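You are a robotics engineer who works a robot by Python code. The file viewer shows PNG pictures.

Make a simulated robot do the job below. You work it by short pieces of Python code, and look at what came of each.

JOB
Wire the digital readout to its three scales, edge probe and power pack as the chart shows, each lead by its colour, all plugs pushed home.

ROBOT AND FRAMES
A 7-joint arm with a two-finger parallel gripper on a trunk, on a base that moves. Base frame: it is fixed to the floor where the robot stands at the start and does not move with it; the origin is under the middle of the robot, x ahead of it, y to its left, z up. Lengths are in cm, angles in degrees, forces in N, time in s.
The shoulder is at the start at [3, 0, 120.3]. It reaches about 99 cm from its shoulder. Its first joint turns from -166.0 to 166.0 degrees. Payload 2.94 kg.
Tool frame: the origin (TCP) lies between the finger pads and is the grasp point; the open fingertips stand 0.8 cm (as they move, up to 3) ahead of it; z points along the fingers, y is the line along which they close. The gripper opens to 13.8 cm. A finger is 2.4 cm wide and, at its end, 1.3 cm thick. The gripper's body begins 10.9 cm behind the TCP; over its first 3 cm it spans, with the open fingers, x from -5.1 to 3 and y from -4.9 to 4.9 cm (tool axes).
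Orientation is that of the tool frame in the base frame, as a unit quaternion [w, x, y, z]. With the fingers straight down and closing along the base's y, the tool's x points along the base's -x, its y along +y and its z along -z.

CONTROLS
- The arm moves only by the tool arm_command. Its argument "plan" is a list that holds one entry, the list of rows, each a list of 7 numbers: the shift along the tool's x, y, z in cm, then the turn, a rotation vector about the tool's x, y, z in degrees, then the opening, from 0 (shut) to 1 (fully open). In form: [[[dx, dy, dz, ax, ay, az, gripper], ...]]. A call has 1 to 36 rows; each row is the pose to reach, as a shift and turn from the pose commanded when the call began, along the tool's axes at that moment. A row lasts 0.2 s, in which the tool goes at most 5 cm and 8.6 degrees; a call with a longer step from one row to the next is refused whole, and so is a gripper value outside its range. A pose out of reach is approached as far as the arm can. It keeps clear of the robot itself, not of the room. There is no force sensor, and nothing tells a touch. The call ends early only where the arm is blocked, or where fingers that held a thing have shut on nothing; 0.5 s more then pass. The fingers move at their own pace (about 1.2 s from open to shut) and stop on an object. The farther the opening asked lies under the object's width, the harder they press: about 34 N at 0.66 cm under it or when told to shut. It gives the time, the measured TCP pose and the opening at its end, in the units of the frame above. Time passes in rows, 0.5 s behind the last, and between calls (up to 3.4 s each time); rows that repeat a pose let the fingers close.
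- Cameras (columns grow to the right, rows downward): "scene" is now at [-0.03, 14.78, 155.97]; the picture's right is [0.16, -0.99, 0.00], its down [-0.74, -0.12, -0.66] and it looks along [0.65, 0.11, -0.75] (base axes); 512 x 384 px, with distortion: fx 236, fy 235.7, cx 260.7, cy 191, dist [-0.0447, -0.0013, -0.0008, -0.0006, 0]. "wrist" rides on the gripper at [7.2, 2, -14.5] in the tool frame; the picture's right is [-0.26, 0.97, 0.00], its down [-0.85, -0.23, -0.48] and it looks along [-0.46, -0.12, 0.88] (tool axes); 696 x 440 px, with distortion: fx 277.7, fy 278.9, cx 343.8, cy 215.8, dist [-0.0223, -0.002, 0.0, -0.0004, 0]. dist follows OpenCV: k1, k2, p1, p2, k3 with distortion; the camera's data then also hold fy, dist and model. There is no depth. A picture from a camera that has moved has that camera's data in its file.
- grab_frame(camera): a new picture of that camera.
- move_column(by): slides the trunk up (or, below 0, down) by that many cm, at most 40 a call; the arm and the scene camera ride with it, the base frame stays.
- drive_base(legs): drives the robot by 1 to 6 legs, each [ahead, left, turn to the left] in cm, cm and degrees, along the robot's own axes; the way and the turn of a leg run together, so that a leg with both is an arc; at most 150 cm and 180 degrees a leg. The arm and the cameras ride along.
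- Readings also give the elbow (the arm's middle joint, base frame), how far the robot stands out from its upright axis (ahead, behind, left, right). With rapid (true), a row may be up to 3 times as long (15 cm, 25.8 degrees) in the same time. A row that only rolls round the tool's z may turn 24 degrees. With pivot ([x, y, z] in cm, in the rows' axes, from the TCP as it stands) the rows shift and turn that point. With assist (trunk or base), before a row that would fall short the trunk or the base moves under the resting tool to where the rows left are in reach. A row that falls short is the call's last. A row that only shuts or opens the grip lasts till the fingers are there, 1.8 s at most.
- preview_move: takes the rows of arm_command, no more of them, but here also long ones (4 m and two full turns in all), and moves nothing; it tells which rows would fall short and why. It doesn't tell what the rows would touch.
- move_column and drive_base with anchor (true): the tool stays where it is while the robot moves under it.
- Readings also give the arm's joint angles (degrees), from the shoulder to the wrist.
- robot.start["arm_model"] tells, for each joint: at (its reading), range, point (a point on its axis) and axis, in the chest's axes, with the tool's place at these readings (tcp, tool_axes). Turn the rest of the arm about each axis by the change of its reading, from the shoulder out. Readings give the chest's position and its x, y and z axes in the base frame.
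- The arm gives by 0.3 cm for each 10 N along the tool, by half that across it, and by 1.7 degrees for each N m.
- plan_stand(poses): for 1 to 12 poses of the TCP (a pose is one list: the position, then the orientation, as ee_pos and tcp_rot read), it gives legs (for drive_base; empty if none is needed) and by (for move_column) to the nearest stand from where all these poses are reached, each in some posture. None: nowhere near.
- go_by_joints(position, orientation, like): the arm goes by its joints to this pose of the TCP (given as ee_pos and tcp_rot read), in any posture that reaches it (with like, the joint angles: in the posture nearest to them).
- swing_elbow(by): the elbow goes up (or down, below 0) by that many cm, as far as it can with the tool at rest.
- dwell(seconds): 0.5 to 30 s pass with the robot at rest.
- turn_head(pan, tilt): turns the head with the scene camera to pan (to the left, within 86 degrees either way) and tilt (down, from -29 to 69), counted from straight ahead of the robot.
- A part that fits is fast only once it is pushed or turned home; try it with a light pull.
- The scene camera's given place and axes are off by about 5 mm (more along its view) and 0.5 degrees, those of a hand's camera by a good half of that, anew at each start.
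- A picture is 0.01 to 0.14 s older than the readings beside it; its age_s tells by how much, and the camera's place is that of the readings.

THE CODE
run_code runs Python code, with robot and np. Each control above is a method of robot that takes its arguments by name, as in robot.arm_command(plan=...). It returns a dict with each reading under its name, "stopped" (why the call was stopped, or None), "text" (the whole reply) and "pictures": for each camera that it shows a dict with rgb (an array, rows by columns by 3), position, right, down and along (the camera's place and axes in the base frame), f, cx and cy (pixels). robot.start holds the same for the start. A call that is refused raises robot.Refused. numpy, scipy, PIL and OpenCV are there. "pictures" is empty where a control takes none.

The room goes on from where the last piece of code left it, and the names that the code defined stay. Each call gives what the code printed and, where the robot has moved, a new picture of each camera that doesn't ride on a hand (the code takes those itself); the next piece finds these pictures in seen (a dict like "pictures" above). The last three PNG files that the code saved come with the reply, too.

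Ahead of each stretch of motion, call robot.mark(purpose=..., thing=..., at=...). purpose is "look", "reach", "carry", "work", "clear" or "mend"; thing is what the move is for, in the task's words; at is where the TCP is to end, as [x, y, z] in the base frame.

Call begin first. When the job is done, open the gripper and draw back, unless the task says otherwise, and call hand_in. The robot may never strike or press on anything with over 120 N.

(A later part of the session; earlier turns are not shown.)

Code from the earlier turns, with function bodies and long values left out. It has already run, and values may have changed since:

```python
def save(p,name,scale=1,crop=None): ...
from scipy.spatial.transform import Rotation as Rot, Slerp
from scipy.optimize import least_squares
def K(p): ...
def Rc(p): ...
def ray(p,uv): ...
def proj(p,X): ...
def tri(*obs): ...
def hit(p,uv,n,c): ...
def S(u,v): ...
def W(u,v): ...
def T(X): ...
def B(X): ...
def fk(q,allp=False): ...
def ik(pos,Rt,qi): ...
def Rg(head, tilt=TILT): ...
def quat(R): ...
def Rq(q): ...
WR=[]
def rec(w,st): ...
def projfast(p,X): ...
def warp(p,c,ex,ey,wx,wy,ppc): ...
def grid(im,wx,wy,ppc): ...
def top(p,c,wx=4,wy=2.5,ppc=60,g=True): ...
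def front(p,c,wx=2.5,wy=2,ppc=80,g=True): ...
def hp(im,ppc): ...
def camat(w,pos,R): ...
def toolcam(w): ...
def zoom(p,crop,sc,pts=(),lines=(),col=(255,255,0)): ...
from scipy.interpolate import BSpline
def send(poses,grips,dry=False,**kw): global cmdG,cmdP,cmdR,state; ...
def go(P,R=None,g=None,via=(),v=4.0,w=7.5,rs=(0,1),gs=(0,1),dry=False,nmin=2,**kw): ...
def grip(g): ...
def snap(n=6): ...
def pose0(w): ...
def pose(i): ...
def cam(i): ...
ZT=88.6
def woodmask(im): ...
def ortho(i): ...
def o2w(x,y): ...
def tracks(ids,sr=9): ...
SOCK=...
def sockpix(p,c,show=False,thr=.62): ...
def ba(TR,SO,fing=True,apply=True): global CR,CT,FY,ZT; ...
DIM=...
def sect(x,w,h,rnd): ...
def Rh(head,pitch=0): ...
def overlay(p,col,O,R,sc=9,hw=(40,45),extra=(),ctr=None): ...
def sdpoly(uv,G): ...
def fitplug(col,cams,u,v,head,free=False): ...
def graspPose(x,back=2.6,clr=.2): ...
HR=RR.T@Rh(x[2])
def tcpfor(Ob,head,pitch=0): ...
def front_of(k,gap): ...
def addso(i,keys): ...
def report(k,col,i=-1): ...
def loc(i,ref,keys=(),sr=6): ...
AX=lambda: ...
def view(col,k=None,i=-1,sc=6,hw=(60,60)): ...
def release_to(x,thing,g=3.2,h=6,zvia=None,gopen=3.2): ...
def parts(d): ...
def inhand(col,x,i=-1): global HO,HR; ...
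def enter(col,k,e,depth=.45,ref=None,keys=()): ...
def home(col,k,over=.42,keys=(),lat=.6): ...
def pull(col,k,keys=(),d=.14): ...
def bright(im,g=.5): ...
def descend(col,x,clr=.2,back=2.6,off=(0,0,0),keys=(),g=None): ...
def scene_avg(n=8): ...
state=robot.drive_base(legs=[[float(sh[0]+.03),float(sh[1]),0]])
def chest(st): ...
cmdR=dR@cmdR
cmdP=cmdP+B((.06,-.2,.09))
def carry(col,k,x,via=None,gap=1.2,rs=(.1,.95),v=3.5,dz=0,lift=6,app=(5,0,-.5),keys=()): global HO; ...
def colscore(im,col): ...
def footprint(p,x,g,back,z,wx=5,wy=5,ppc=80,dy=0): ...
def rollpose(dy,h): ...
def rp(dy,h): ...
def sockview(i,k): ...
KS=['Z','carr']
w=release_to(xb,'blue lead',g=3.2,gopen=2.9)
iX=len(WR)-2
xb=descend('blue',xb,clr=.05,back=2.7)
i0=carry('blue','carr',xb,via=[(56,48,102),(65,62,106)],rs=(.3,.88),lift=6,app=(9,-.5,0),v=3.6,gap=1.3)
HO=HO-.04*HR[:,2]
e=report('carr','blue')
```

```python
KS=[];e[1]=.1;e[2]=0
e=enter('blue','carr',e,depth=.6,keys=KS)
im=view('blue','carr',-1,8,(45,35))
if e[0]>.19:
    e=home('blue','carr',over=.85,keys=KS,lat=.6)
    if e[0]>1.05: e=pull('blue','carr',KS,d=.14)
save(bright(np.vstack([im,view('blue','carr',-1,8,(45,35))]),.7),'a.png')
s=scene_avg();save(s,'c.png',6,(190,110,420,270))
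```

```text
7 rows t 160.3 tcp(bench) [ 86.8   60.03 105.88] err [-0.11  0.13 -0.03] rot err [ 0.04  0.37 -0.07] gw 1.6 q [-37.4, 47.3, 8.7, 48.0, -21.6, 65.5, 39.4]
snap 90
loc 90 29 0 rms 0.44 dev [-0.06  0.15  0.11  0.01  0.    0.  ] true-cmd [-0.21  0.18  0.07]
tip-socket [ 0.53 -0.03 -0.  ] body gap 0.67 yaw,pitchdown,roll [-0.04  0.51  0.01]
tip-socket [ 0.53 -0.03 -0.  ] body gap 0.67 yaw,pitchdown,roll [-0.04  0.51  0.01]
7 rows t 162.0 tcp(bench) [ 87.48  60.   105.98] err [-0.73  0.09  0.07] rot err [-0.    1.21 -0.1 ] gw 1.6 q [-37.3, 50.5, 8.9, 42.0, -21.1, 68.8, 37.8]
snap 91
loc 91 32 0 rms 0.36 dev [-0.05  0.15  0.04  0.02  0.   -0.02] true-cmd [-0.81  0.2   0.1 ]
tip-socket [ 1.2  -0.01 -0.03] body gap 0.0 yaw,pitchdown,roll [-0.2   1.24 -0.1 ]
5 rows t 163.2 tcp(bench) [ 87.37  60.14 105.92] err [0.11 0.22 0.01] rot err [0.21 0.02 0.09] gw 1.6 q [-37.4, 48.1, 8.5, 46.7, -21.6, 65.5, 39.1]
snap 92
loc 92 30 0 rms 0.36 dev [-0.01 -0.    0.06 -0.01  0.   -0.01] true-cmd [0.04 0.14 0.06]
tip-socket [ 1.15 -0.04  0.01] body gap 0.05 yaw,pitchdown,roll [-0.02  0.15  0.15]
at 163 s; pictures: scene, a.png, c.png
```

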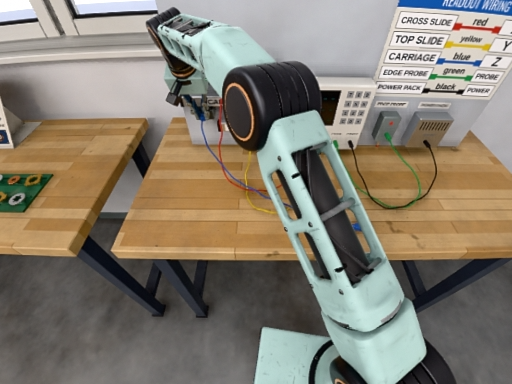

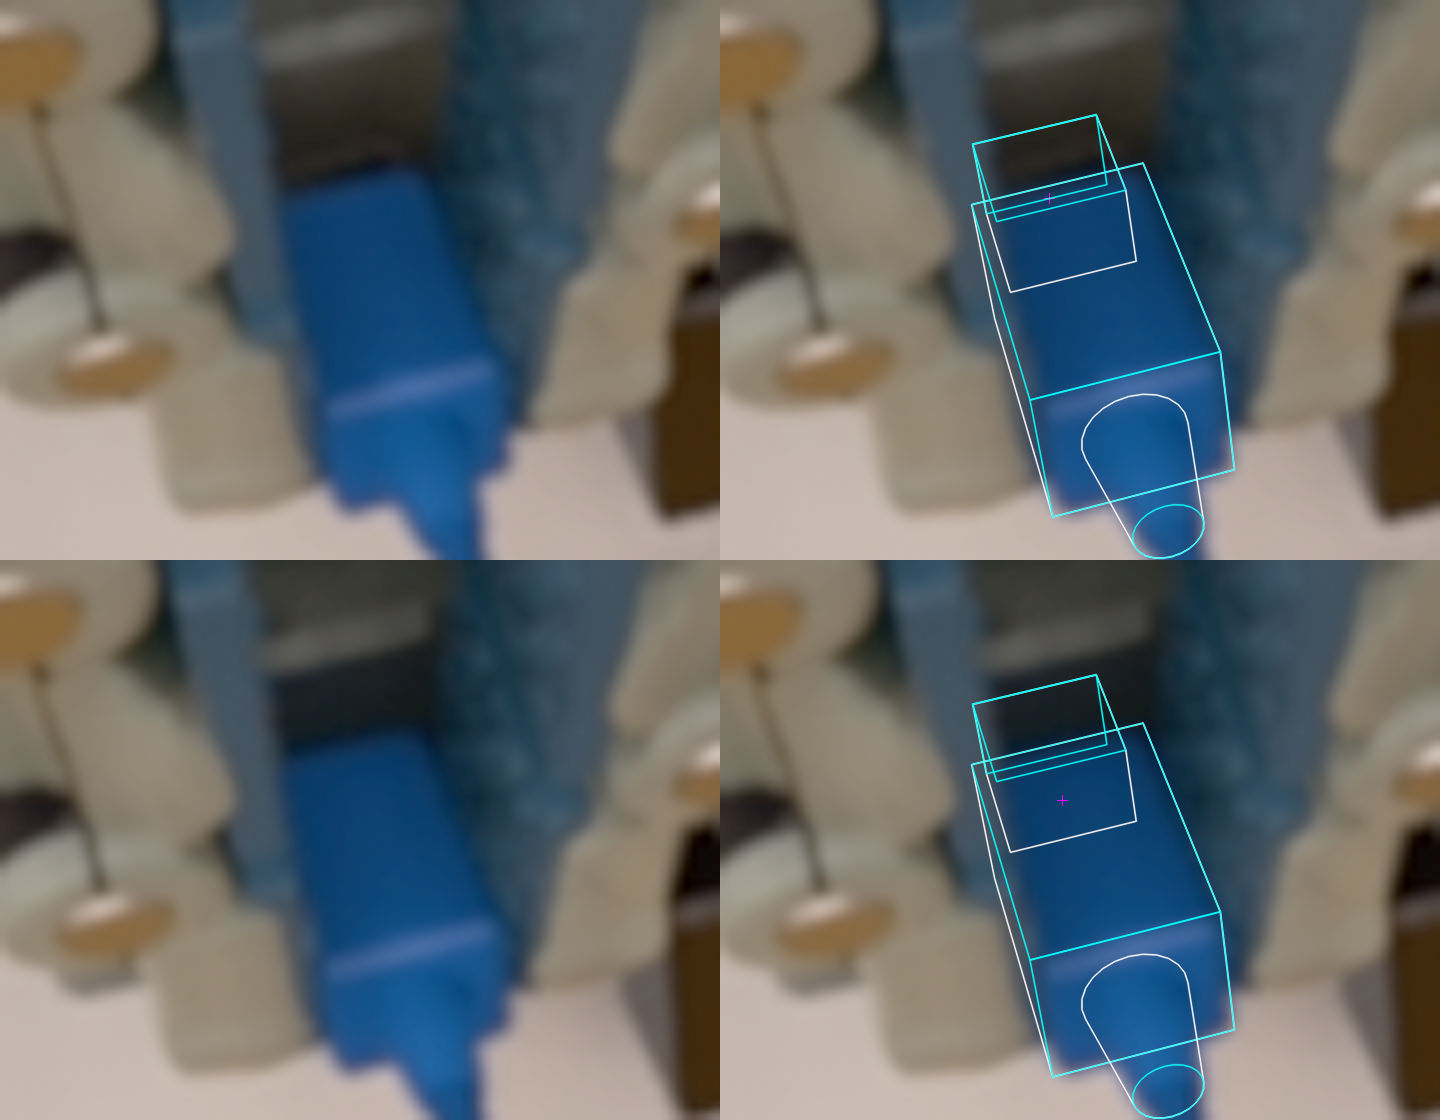

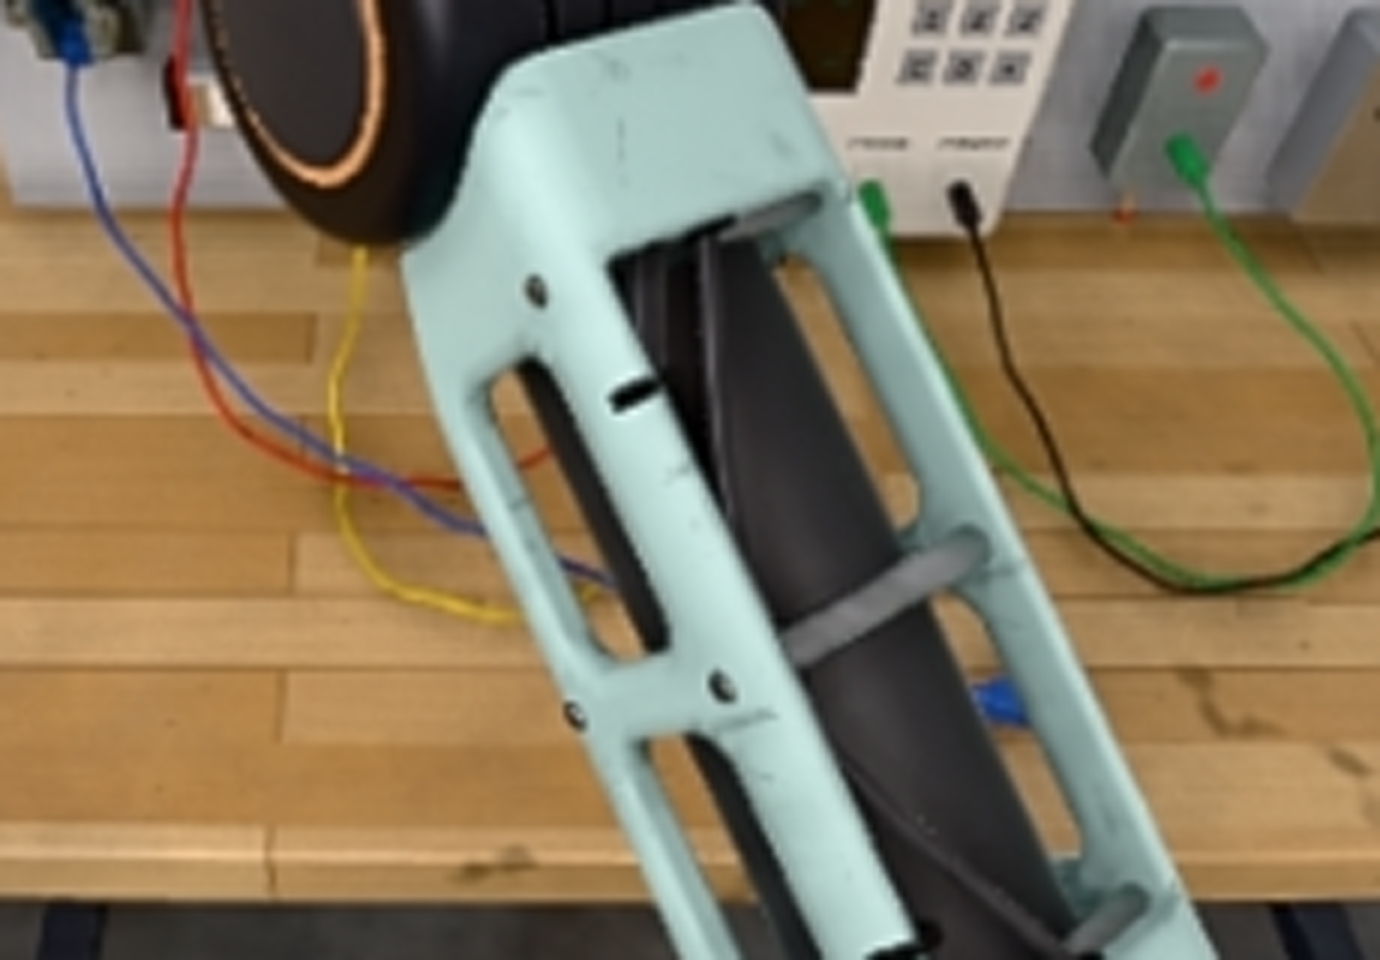

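```python
X=T(hit(s,(358,227),[0,0,1],ZT+.7));print(X);xbr=np.array([X[0]-.7,X[1]-1.3,-106.])
robot.mark(purpose='clear',thing='blue lead',at=list(cmdP-3.5*cmdR[:,2]));grip(3.0/13.8);snap();iC=len(WR)-1
P,R=graspPose(xbr);robot.mark(purpose='reach',thing='blue lead',at=list(P))
via=[cmdP-8*cmdR[:,2]-B((2,0,0)),B((64,60,118)),P+[0,0,17]]
go(P+[0,0,7],R,via=via,rs=(.25,.97),dry=True)
go(P+[0,0,7],R,3.2/13.8,via=via,rs=(.25,.97),gs=(.3,1));w=snap();loc(iC,[92]);loc(-1,[2,11,77])
xbr=fitplug('blue',[cam(-1)],*xbr)
save(w['rgb'][::-1,::-1],'b.png',2)
save(bright(np.vstack([overlay(cam(iC),'blue',B(SOCK['carr']),Rh(FY),8,(45,32)),overlay(cam(-1),'blue',B((*xbr[:2],ZT+.68)),Rh(xbr[2]),8,(45,45))]),.8),'a.png')
```

```text
[56.58 14.14 88.63]
1 rows t 163.7 tcp(bench) [ 87.23  60.05 105.94] err [-0.03  0.14  0.03] rot err [0.21 0.02 0.09] gw 3.0 q [-37.4, 47.9, 8.5, 47.1, -21.7, 65.3, 39.2]
snap 93
24 every row is in reach
STOPPED time_s: 166.3
ee_pos: [57.51, 57.21, 114.35]
tcp_rot: [0.215, 0.108, 0.97, -0.019]
gripper_width: 3.29
joint angles: [-41.5, 6.4, 5.1, 97.0, -23.9, 64.8, 67.4]
elbow: [22.31, 34.31, 143.77]
joints allow a turn about the tool's z of: [10.0, -240.0]
trunk travel left (down, up): [-30.4, 15.0]
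robot x, y, heading: [14.04, 28.98, -0.1]
stands out: [46.4, 28.3, 35.6, 28.3]
chest position: [14.15, 29.07, 108.4]
chest axes: [[1.0, 0.0018, 0.0001], [-0.0018, 1.0, 0.0004], [-0.0001, -0.0004, 1.0]]
head pan, tilt: [9.1, 48.4]
stopped in row 11: the arm was blocked (arm near the robot's body); the commanded pose is now the measured one
24 rows t 166.3 tcp(bench) [ 65.75  47.51 114.35] err [ 9.11 31.98 15.98] rot err [ 0.33 -0.51 84.41] gw 3.29 q [-41.5, 6.4, 5.1, 97.0, -23.9, 64.8, 67.4]
snap 94
loc 93 27 0 rms 0.26 dev [-0.07  0.05  0.03 -0.    0.    0.01] true-cmd [-0.05  0.14  0.03]
loc 94 6 0 rms 0.41 dev [-0.    0.13 -0.04  0.02  0.    0.  ] true-cmd [ 9.15 32.09 15.93]
blue fit [  55.89   12.8  -106.57] rms 0.071
at 166 s; pictures: scene, b.png, a.png
```

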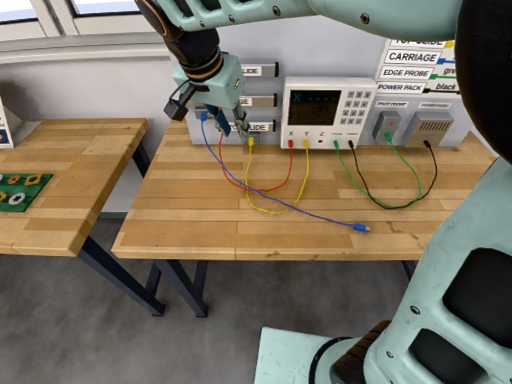

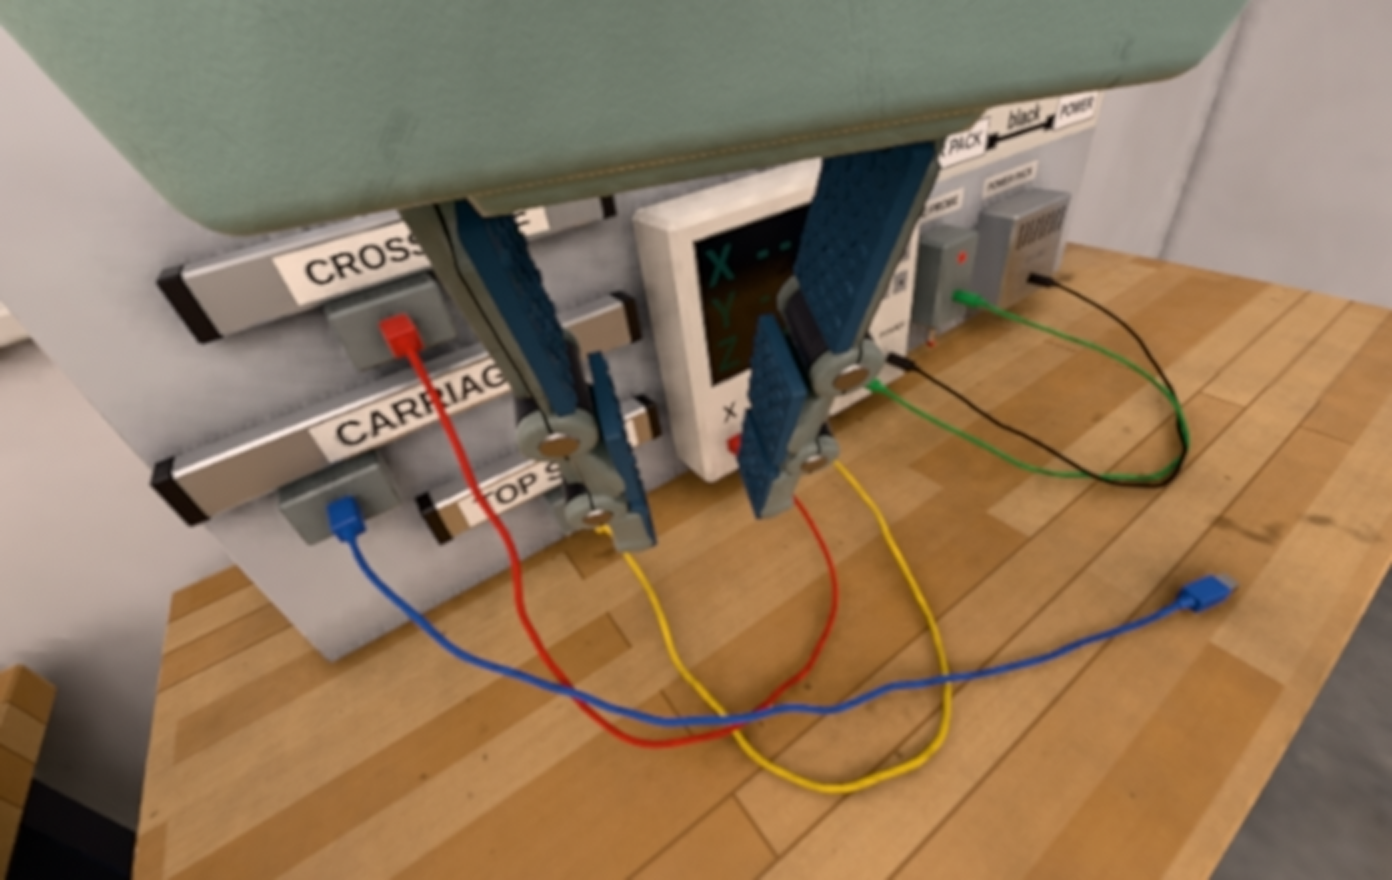

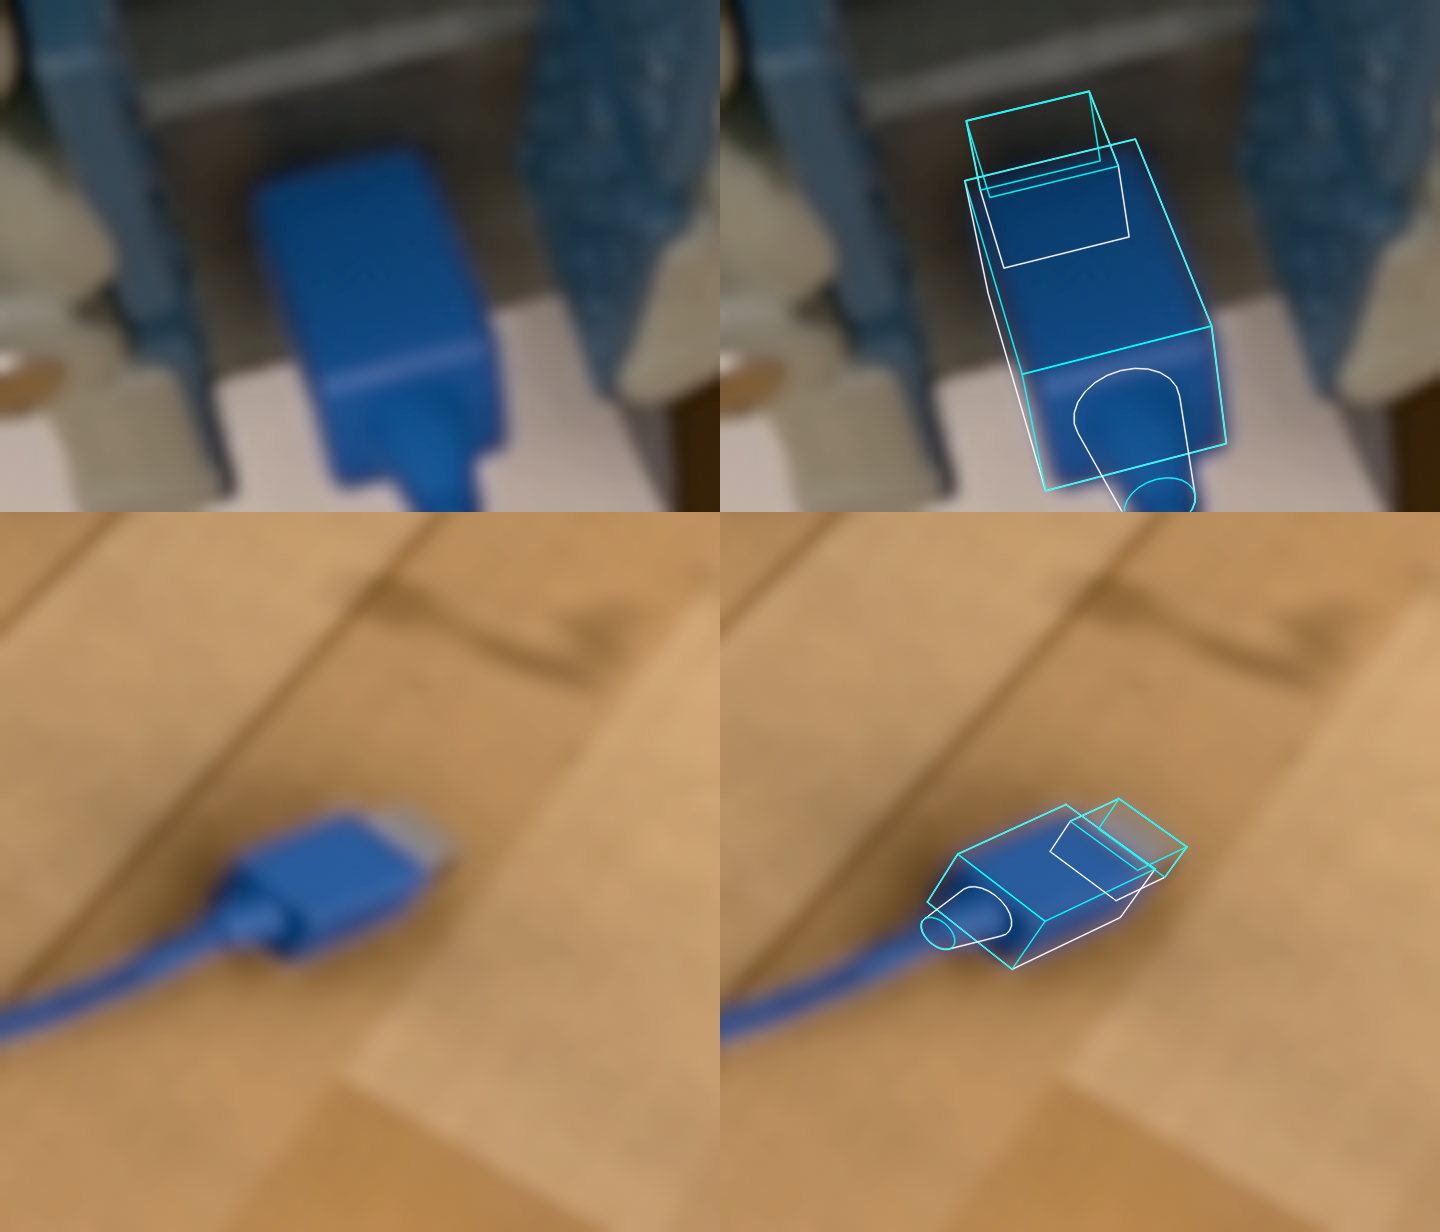

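```python
pp,RR=pose(-1);cmdP=pp-B((0,.05,.05));cmdR=RR.copy()
P,R=graspPose(xbr);Pu=P+[0,0,5.5];via=[B((66.5,42,104)),Pu+B((3,5,3))]
C=np.array([cmdP,*via,Pu]);Xs=BSpline([0,0,0,.5,1,1,1],C,2)(np.linspace(0,1,11));al=np.r_[0,np.cumsum(np.linalg.norm(np.diff(Xs,axis=0),axis=1))];al/=al[-1]
q=np.array(state['joint angles']);rv=Rot.from_matrix(R@cmdR.T).as_rotvec();ch=np.array(state['chest position'])
for X,a in zip(Xs,al):
    q,er=ik(X-ch,Rot.from_rotvec(rv*a).as_matrix()@cmdR,q);print(T(X),q.round(0),T(fk(q,True)[2][3]+ch))
go(Pu,R,via=via,dry=True)
```

```text
[ 65.79  47.57 114.26] [-45.   6.   2.  97. -23.  65.  67.] [ 27.44  30.45 143.8 ]
[ 65.91  45.13 110.48] [-45.   8.  -0. 101. -26.  63.  78.] [ 28.36  30.99 143.56]
[ 65.7   42.28 107.36] [-43.   9.  -1. 105. -27.  61.  87.] [ 29.18  31.21 143.36]
[ 65.16  39.02 104.9 ] [-41.  10.  -1. 108. -28.  60.  94.] [ 29.78  31.08 143.24]
[ 64.29  35.33 103.09] [-37.  10.  -1. 111. -29.  60. 101.] [ 30.14  30.61 143.21]
[ 63.1   31.24 101.94] [-33.  10.  -1. 114. -29.  60. 107.] [ 30.21  29.84 143.29]
[ 61.75  27.16 101.07] [-28.   9.  -1. 116. -29.  60. 111.] [ 30.26  29.01 143.36]
[ 60.44  23.55 100.14] [-23.   9.  -1. 118. -28.  60. 115.] [ 30.51  28.26 143.35]
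[59.16 20.4  99.12] [-19.  10.  -1. 119. -28.  60. 119.] [ 30.94  27.58 143.27]
[57.91 17.71 98.04] [-14.  11.  -1. 120. -28.  59. 122.] [ 31.48  26.91 143.14]
[56.69 15.47 96.87] [-11.  12.  -1. 121. -28.  58. 125.] [ 32.12  26.27 142.97]
16 every row is in reach
at 166 s; pictures: scene
```

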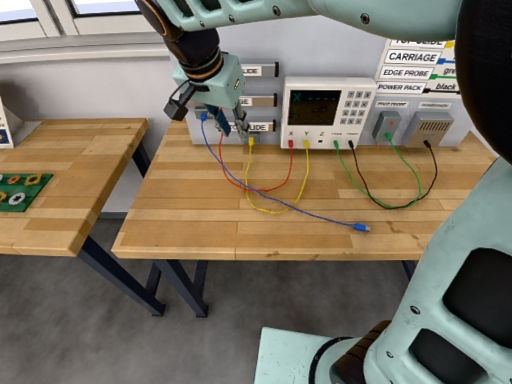

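```python
_send=send
def send(poses,grips,dry=False,**kw):
    global cmdP,cmdR
    _send(poses,grips,dry,**kw)
    if not dry and state['stopped']:
        cmdP=np.array(state['ee_pos']);cmdR=Rq(state['tcp_rot']);raise RuntimeError('stopped')
robot.mark(purpose='reach',thing='blue lead',at=list(P))
go(Pu,R,via=via,rs=(0,.85));w=snap();loc(-1,[2,11,77])
xbr=fitplug('blue',[cam(-1)],*xbr)
save(bright(overlay(cam(-1),'blue',B((*xbr[:2],ZT+.68)),Rh(xbr[2]),8,(45,45)),.8),'b.png')
```

```text
17 rows t 170.2 tcp(bench) [56.92 15.53 96.84] err [ 0.23  0.05 -0.03] rot err [-0.07 -0.11  0.29] gw 3.29 q [-25.0, 12.3, -16.9, 121.2, -24.8, 56.6, 121.2]
snap 95
loc 95 16 0 rms 0.59 dev [-0.04 -0.16 -0.08 -0.    0.02 -0.02] true-cmd [ 0.15 -0.05 -0.09]
blue fit [  55.84   12.88 -107.74] rms 0.079
at 170 s; pictures: scene, b.png
```

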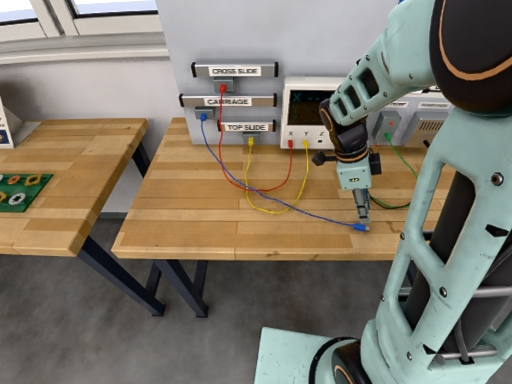

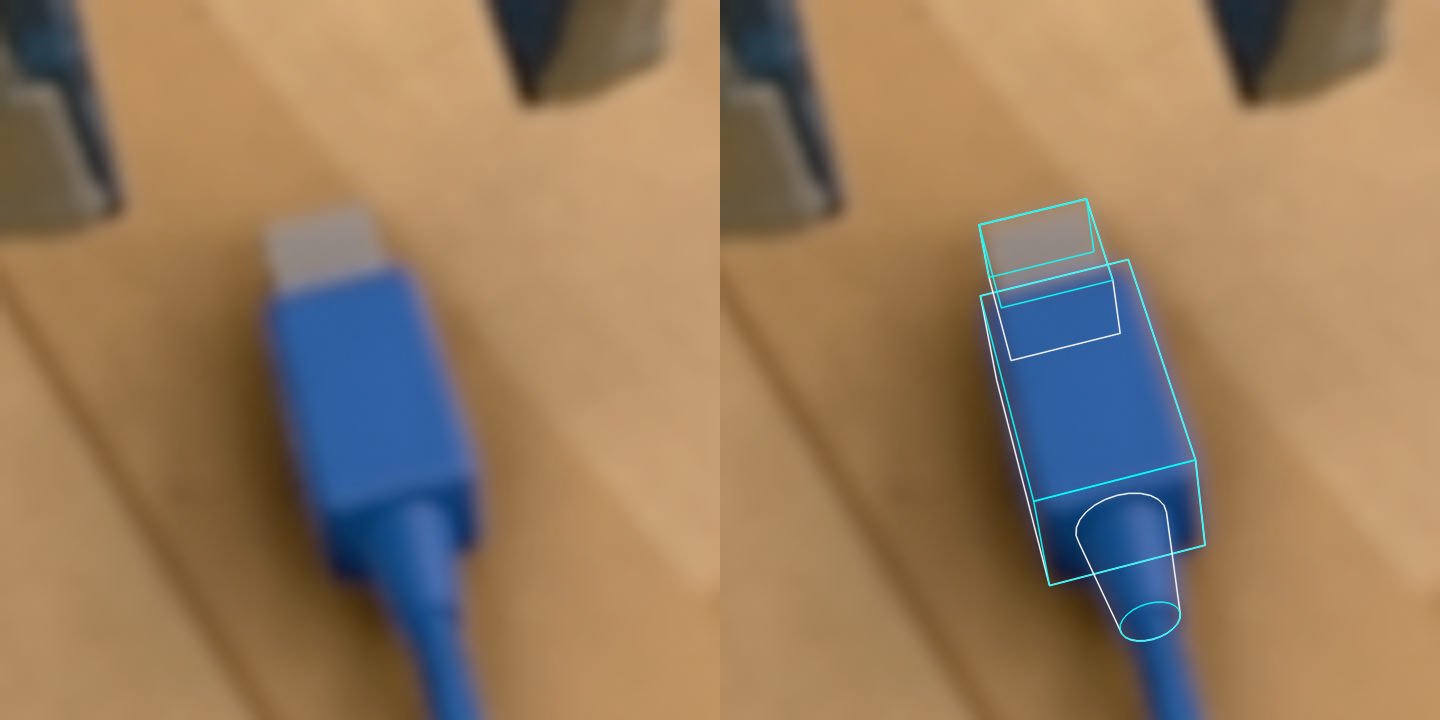

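```python
cmdP=cmdP+B((.12,-.12,-.15))
xbr=descend('blue',xbr,clr=.08,back=2.7)
```

```text
4 rows t 171.4 tcp(bench) [56.81 15.74 91.39] err [0.13 0.19 0.14] rot err [-0.05  0.02  0.52] gw 3.29 q [-25.0, 19.0, -16.9, 123.7, -25.1, 48.6, 125.4]
snap 96
loc 96 18 0 rms 0.74 dev [-0.01 -0.07  0.06 -0.01  0.    0.02] true-cmd [0.12 0.08 0.19]
blue fit [  55.86   12.91 -108.01] rms 0.221
plug in tool [-1.41 -0.09  3.79] [-0.91 -0.01  0.42] yaw off -0.7 corner h 0.27
at 171 s; pictures: scene, a.png
```

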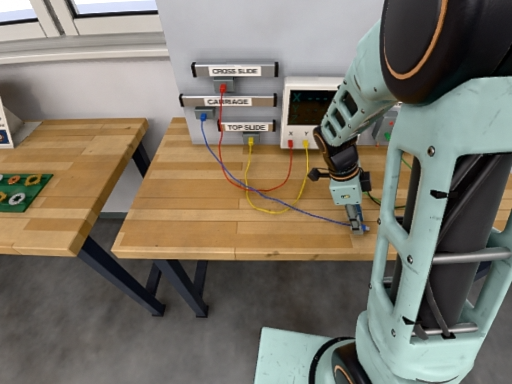

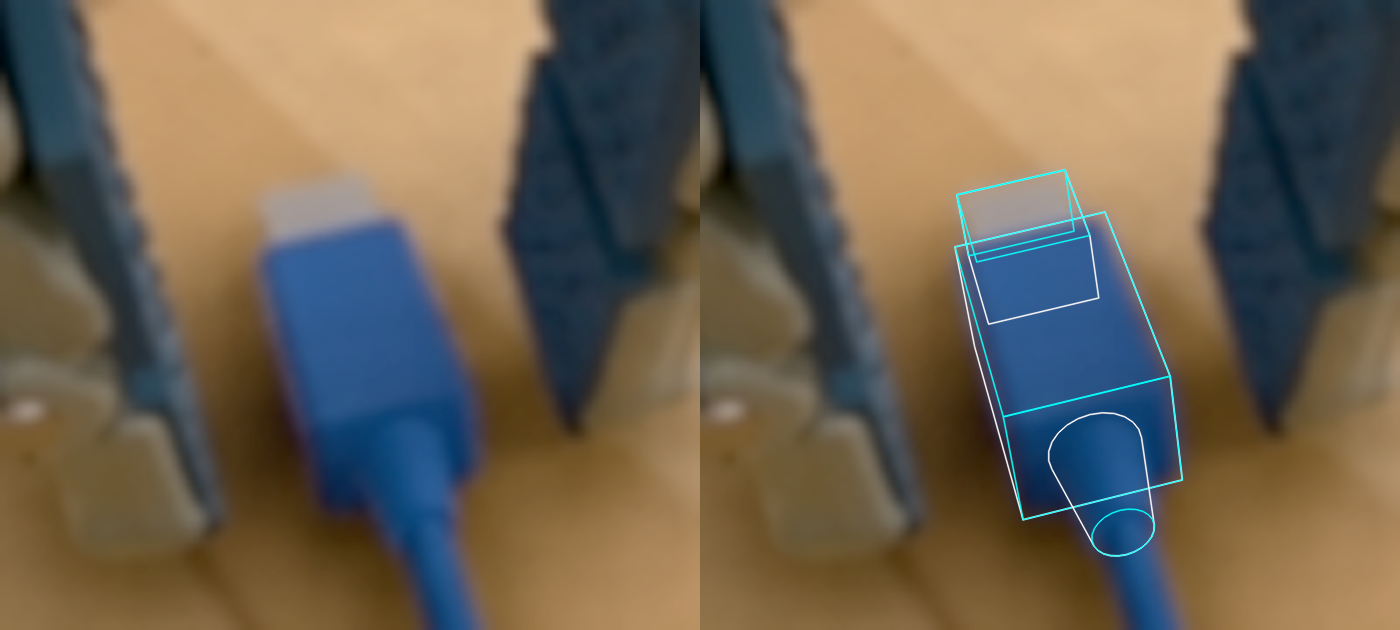

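```python
i0=carry('blue','Z',xbr,via=[(68,19,101)],rs=(.15,.85),lift=6,app=(4.5,0,-3),v=3.3,gap=1.25);HO=HO-.04*HR[:,2];loc(-1,[6,44,80]);e=report('Z','blue')
save(bright(np.vstack([view('blue',None,i0,8,(45,35)),view('blue','Z',-1,8,(45,45))]),.7),'a.png');save(WR[-1]['rgb'][::-1,::-1],'b.png',2);save(sockview(-1,'Z'),'c.png')
```

```text
1 rows t 172.2 tcp(bench) [56.75 15.67 91.54] err [0.06 0.12 0.29] rot err [-0.21  0.13  0.09] gw 1.61 q [-25.0, 18.9, -17.0, 123.6, -24.9, 48.9, 125.6]
snap 97
loc 97 28 0 rms 0.51 dev [ 0.02 -0.09 -0.1   0.01 -0.    0.  ] true-cmd [0.03 0.1  0.21]
plug in tool [-1.38  0.04  3.8 ] [-0.9  -0.    0.43] yaw off -0.1 corner h 0.29
20 rows t 176.5 tcp(bench) [82.63 21.08 97.15] err [0.08 0.14 0.2 ] rot err [-0.17  0.07  0.13] gw 1.63 q [2.0, 26.7, 6.9, 98.7, -2.2, 29.6, -3.4]
snap 98
loc 98 46 0 rms 0.45 dev [-0.03 -0.01 -0.12 -0.02  0.    0.03] true-cmd [-0.01  0.11  0.07]
tip-socket [-1.26  0.01  0.03] body gap 2.46 yaw,pitchdown,roll [ 0.    0.07 -0.15]
at 177 s; pictures: scene, a.png, b.png, c.png
```

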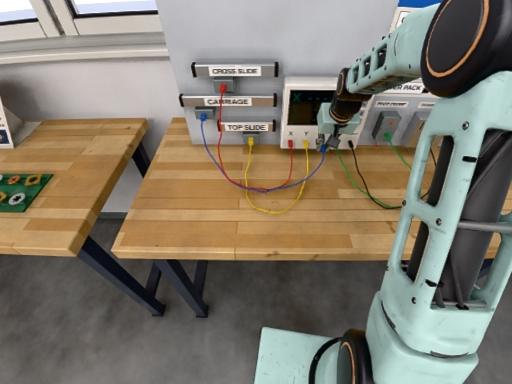

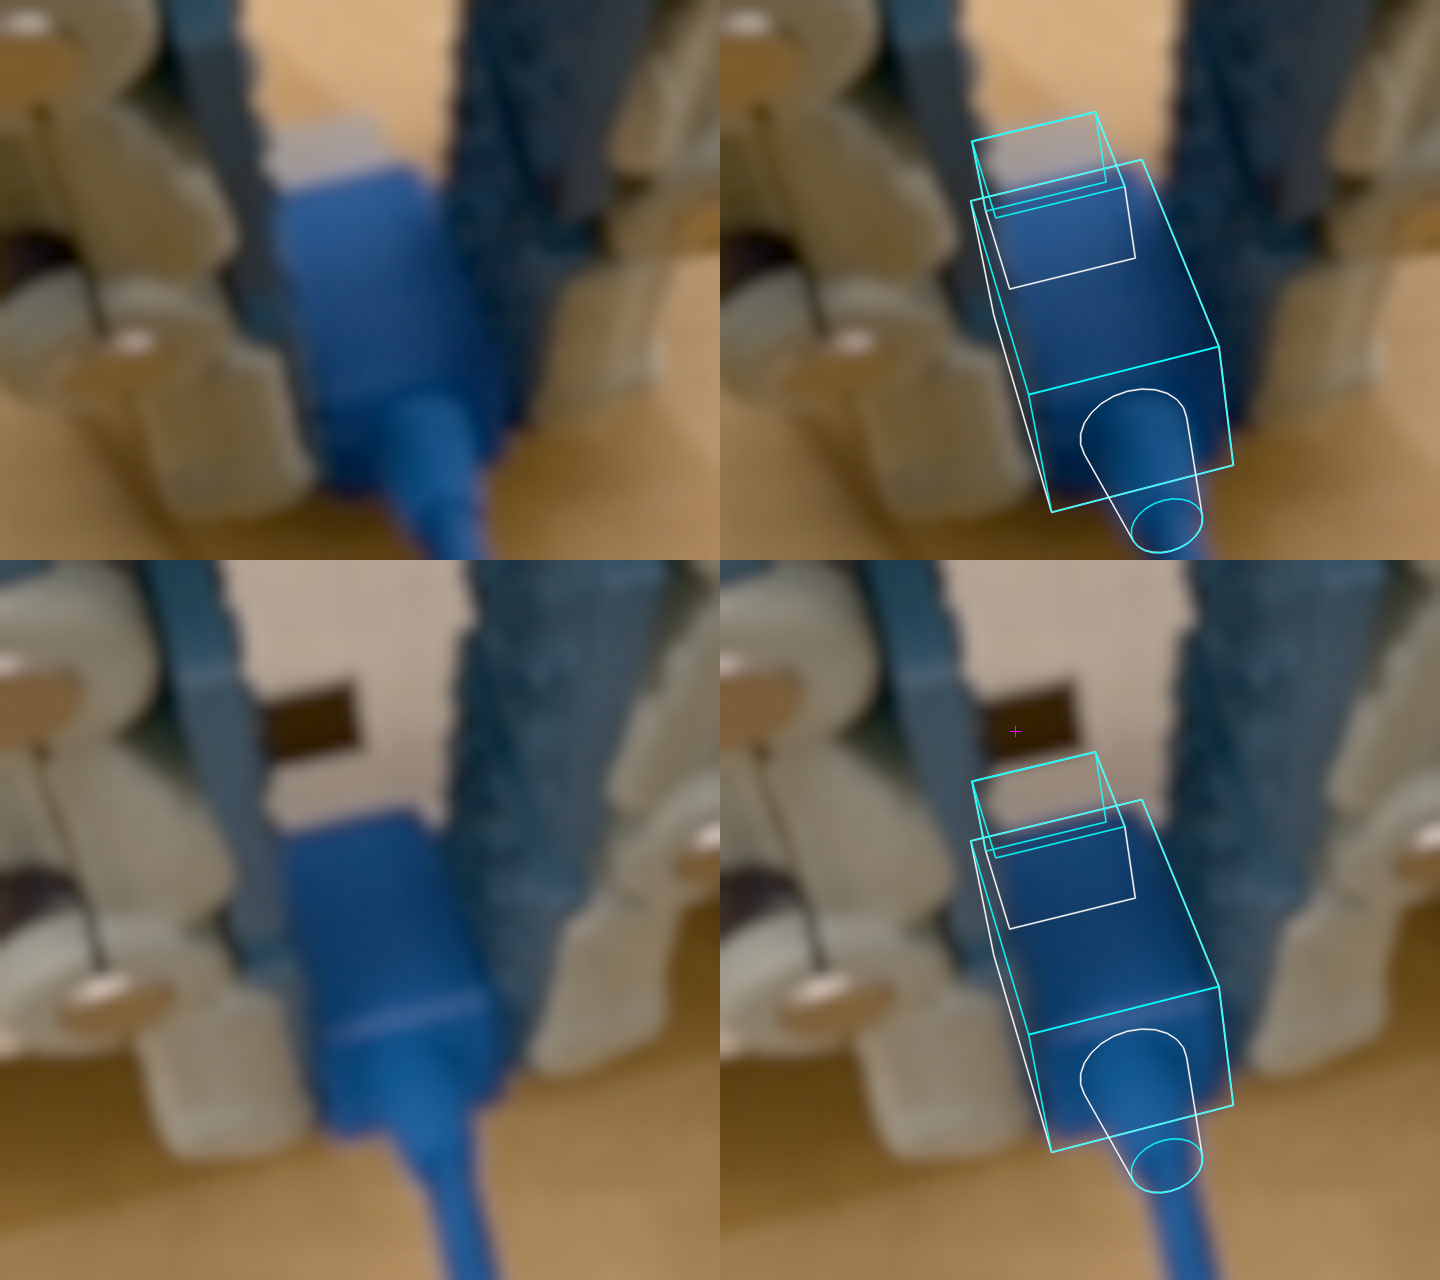

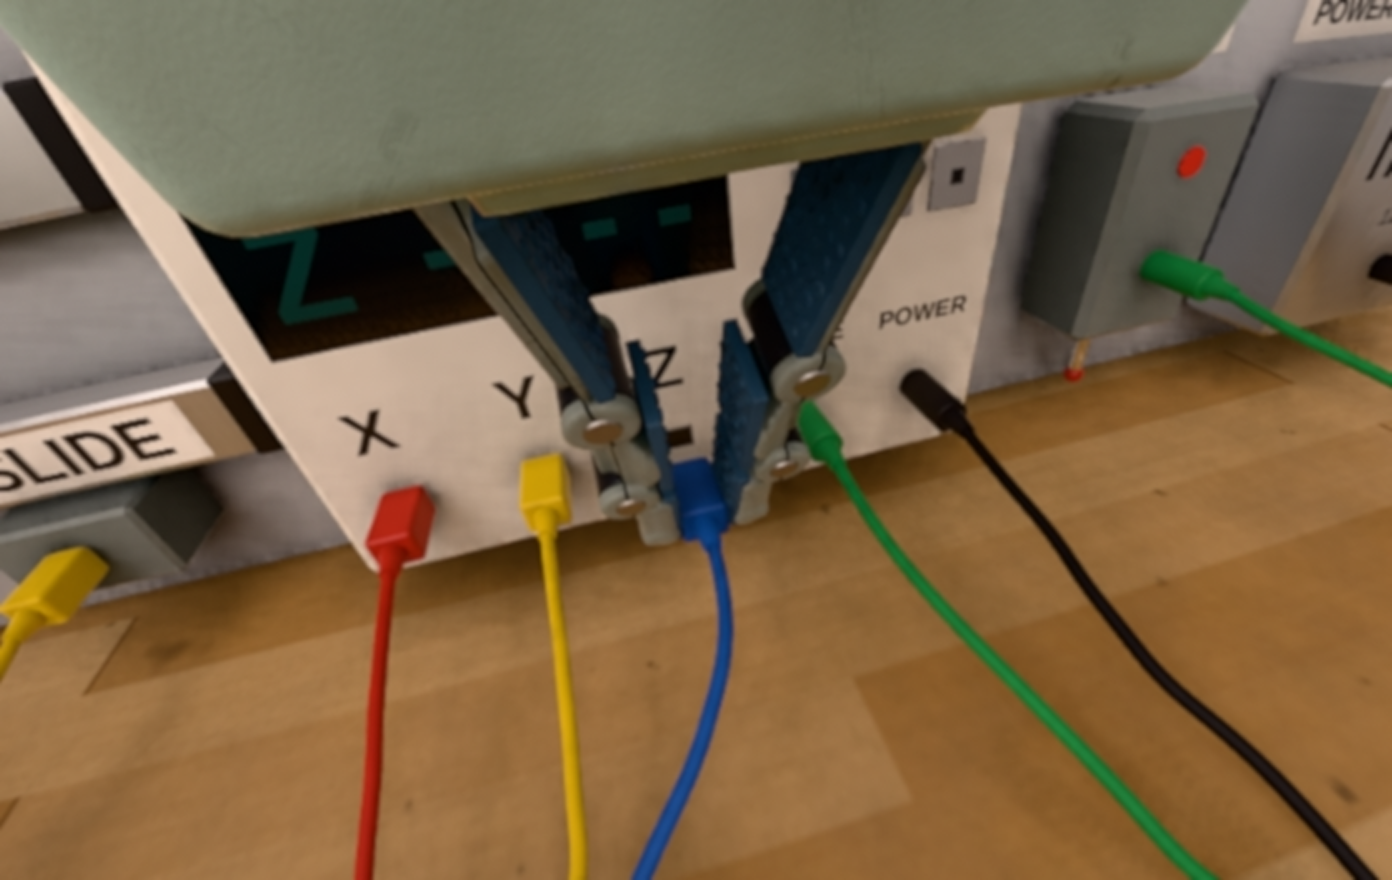

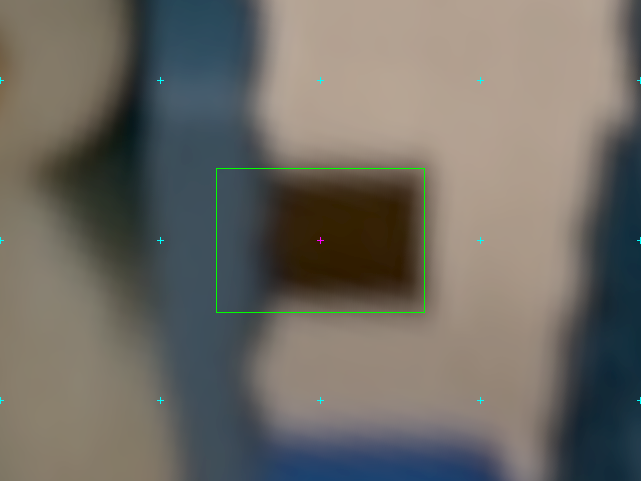

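```python
e[1]=0;e[2]=0
e=enter('blue','Z',e,depth=.6)
im=view('blue','Z',-1,8,(45,35))
if e[0]>.19:
    e=home('blue','Z',over=.85,lat=.6)
    if e[0]>1.05: e=pull('blue','Z',d=.14)
save(bright(np.vstack([im,view('blue','Z',-1,8,(45,35))]),.7),'a.png')
```

```text
6 rows t 177.9 tcp(bench) [84.11 21.   97.06] err [-0.29  0.07  0.11] rot err [-0.1   0.54  0.02] gw 1.63 q [1.3, 29.1, 6.5, 94.6, -2.6, 31.7, -2.9]
snap 99
loc 99 52 0 rms 0.54 dev [-0.07  0.06  0.   -0.06 -0.01  0.07] true-cmd [-0.34  0.15  0.07]
tip-socket [ 0.25  0.03 -0.  ] body gap 0.95 yaw,pitchdown,roll [-0.11  0.47 -0.23]
tip-socket [ 0.25  0.03 -0.  ] body gap 0.95 yaw,pitchdown,roll [-0.11  0.47 -0.23]
7 rows t 179.4 tcp(bench) [85.02 20.89 97.07] err [-0.84 -0.01  0.12] rot err [-0.16  1.24 -0.01] gw 1.59 q [0.8, 31.0, 6.2, 91.2, -2.9, 34.2, -2.6]
snap 100
loc 100 59 0 rms 0.59 dev [-0.06  0.13  0.06  0.01 -0.    0.01] true-cmd [-0.88  0.14  0.12]
tip-socket [ 1.13  0.   -0.01] body gap 0.07 yaw,pitchdown,roll [-0.1   1.32 -0.24]
5 rows t 180.7 tcp(bench) [84.87 21.18 97.04] err [0.03 0.28 0.09] rot err [-0.29 -0.03  0.1 ] gw 1.59 q [1.0, 29.9, 6.3, 93.4, -2.8, 31.7, -2.6]
snap 101
loc 101 62 0 rms 0.41 dev [-0.03 -0.07 -0.02  0.    0.01 -0.02] true-cmd [0.05 0.14 0.06]
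tip-socket [1.1  0.01 0.02] body gap 0.1 yaw,pitchdown,roll [-0.11 -0.02 -0.27]
at 181 s; pictures: scene, a.png
```

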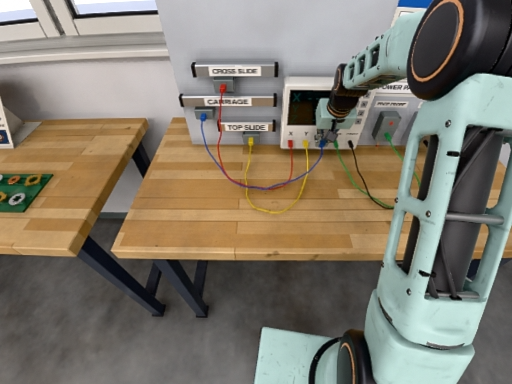

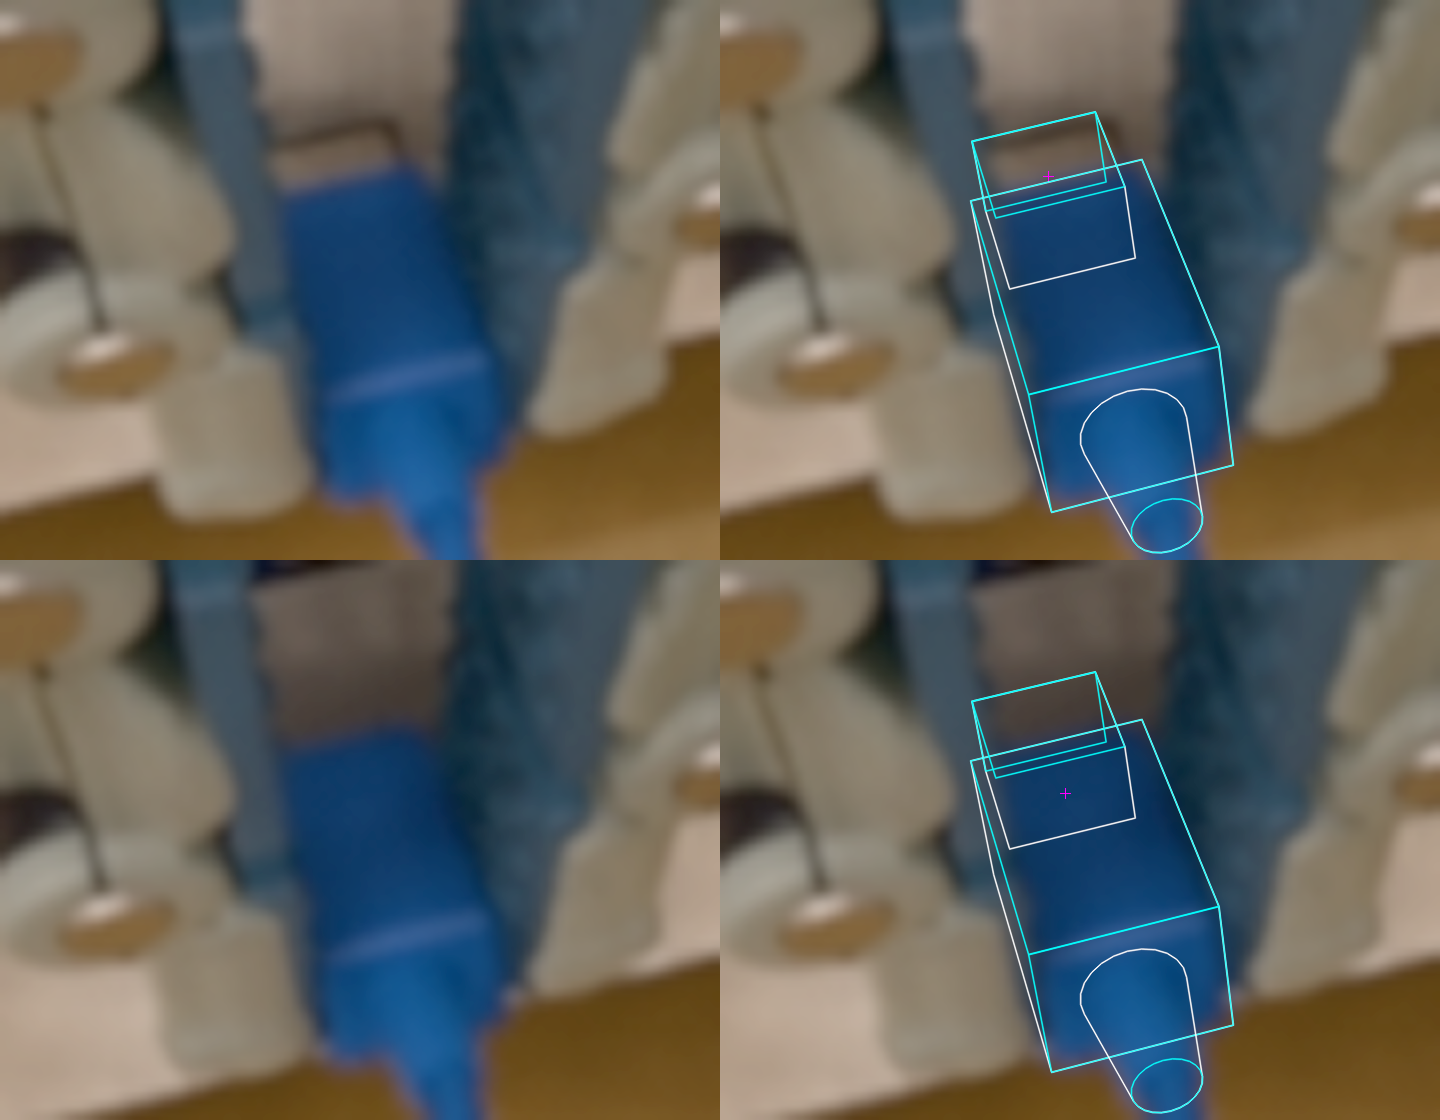

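```python
robot.mark(purpose='clear',thing='blue lead',at=list(B((72,16,108))));grip(2.9/13.8);snap();loc(-1,[101])
def fitgap(col,k,ids):
    d=DIM[col];R=Rh(FY);out=[]
    for i in ids:
        p=cam(i);O=B(SOCK[k]);uv=projfast(p,O+np.r_[parts(d)[0],parts(d)[1]]@R.T);lo=np.maximum(uv.min(0)-6,0).astype(int);hi=np.minimum(uv.max(0)+6,p['rgb'].shape[1::-1]).astype(int)
        yy,xx=np.mgrid[lo[1]:hi[1],lo[0]:hi[0]];G=np.stack([xx,yy],-1).astype(float);im=p['rgb'][lo[1]:hi[1],lo[0]:hi[0]].astype(float);c=(im[...,1]-im[...,0])/(im.sum(-1)+15)
        def f(x):
            Ox=O+R@[-x[0],x[1],0];sd=np.min([sdpoly(projfast(p,Ox+X@R.T),G) for X in parts(d)[:2]+[np.r_[sect(-d['L'],.45,.45,True),sect(-d['L']-2,.45,.45,True)]]],0)
            A=np.c_[(.5-.5*np.tanh(sd-x[2])).ravel(),np.ones(sd.size)];return A@np.linalg.lstsq(A,c.ravel(),rcond=None)[0]-c.ravel()
        out.append(least_squares(f,[0.,0,0]).x[0])
    print(k,np.round(out,2),np.mean(out).round(2))
fitgap('green','PROBE',[10,26,35,39,44,80,72]);fitgap('green','probe',[30,35,39,44,98,102])
save(WR[-1]['rgb'][::-1,::-1],'b.png',2)
save(bright(np.vstack([overlay(cam(80),'green',B(SOCK['PROBE']),Rh(FY),12,(30,20),ctr=B(SOCK['PROBE'])-1.3*AX()),overlay(cam(98),'green',B(SOCK['probe']),Rh(FY),12,(30,20),ctr=B(SOCK['probe'])-1.3*AX())]),.8),'a.png')
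```

```text
1 rows t 181.5 tcp(bench) [84.82 21.06 96.99] err [-0.02  0.15  0.04] rot err [0.33 0.03 0.01] gw 2.86 q [1.5, 29.9, 6.8, 93.4, -2.2, 31.7, -3.1]
snap 102
loc 102 61 0 rms 0.48 dev [-0.07  0.12  0.1  -0.   -0.01 -0.03] true-cmd [-0.04  0.26  0.18]
PROBE [-0.02  0.03 -0.01 -0.02  0.06  0.06  0.05] 0.02
probe [-0.17 -0.07 -0.1  -0.05 -0.04 -0.05] -0.08
at 182 s; pictures: scene, b.png, a.png
```

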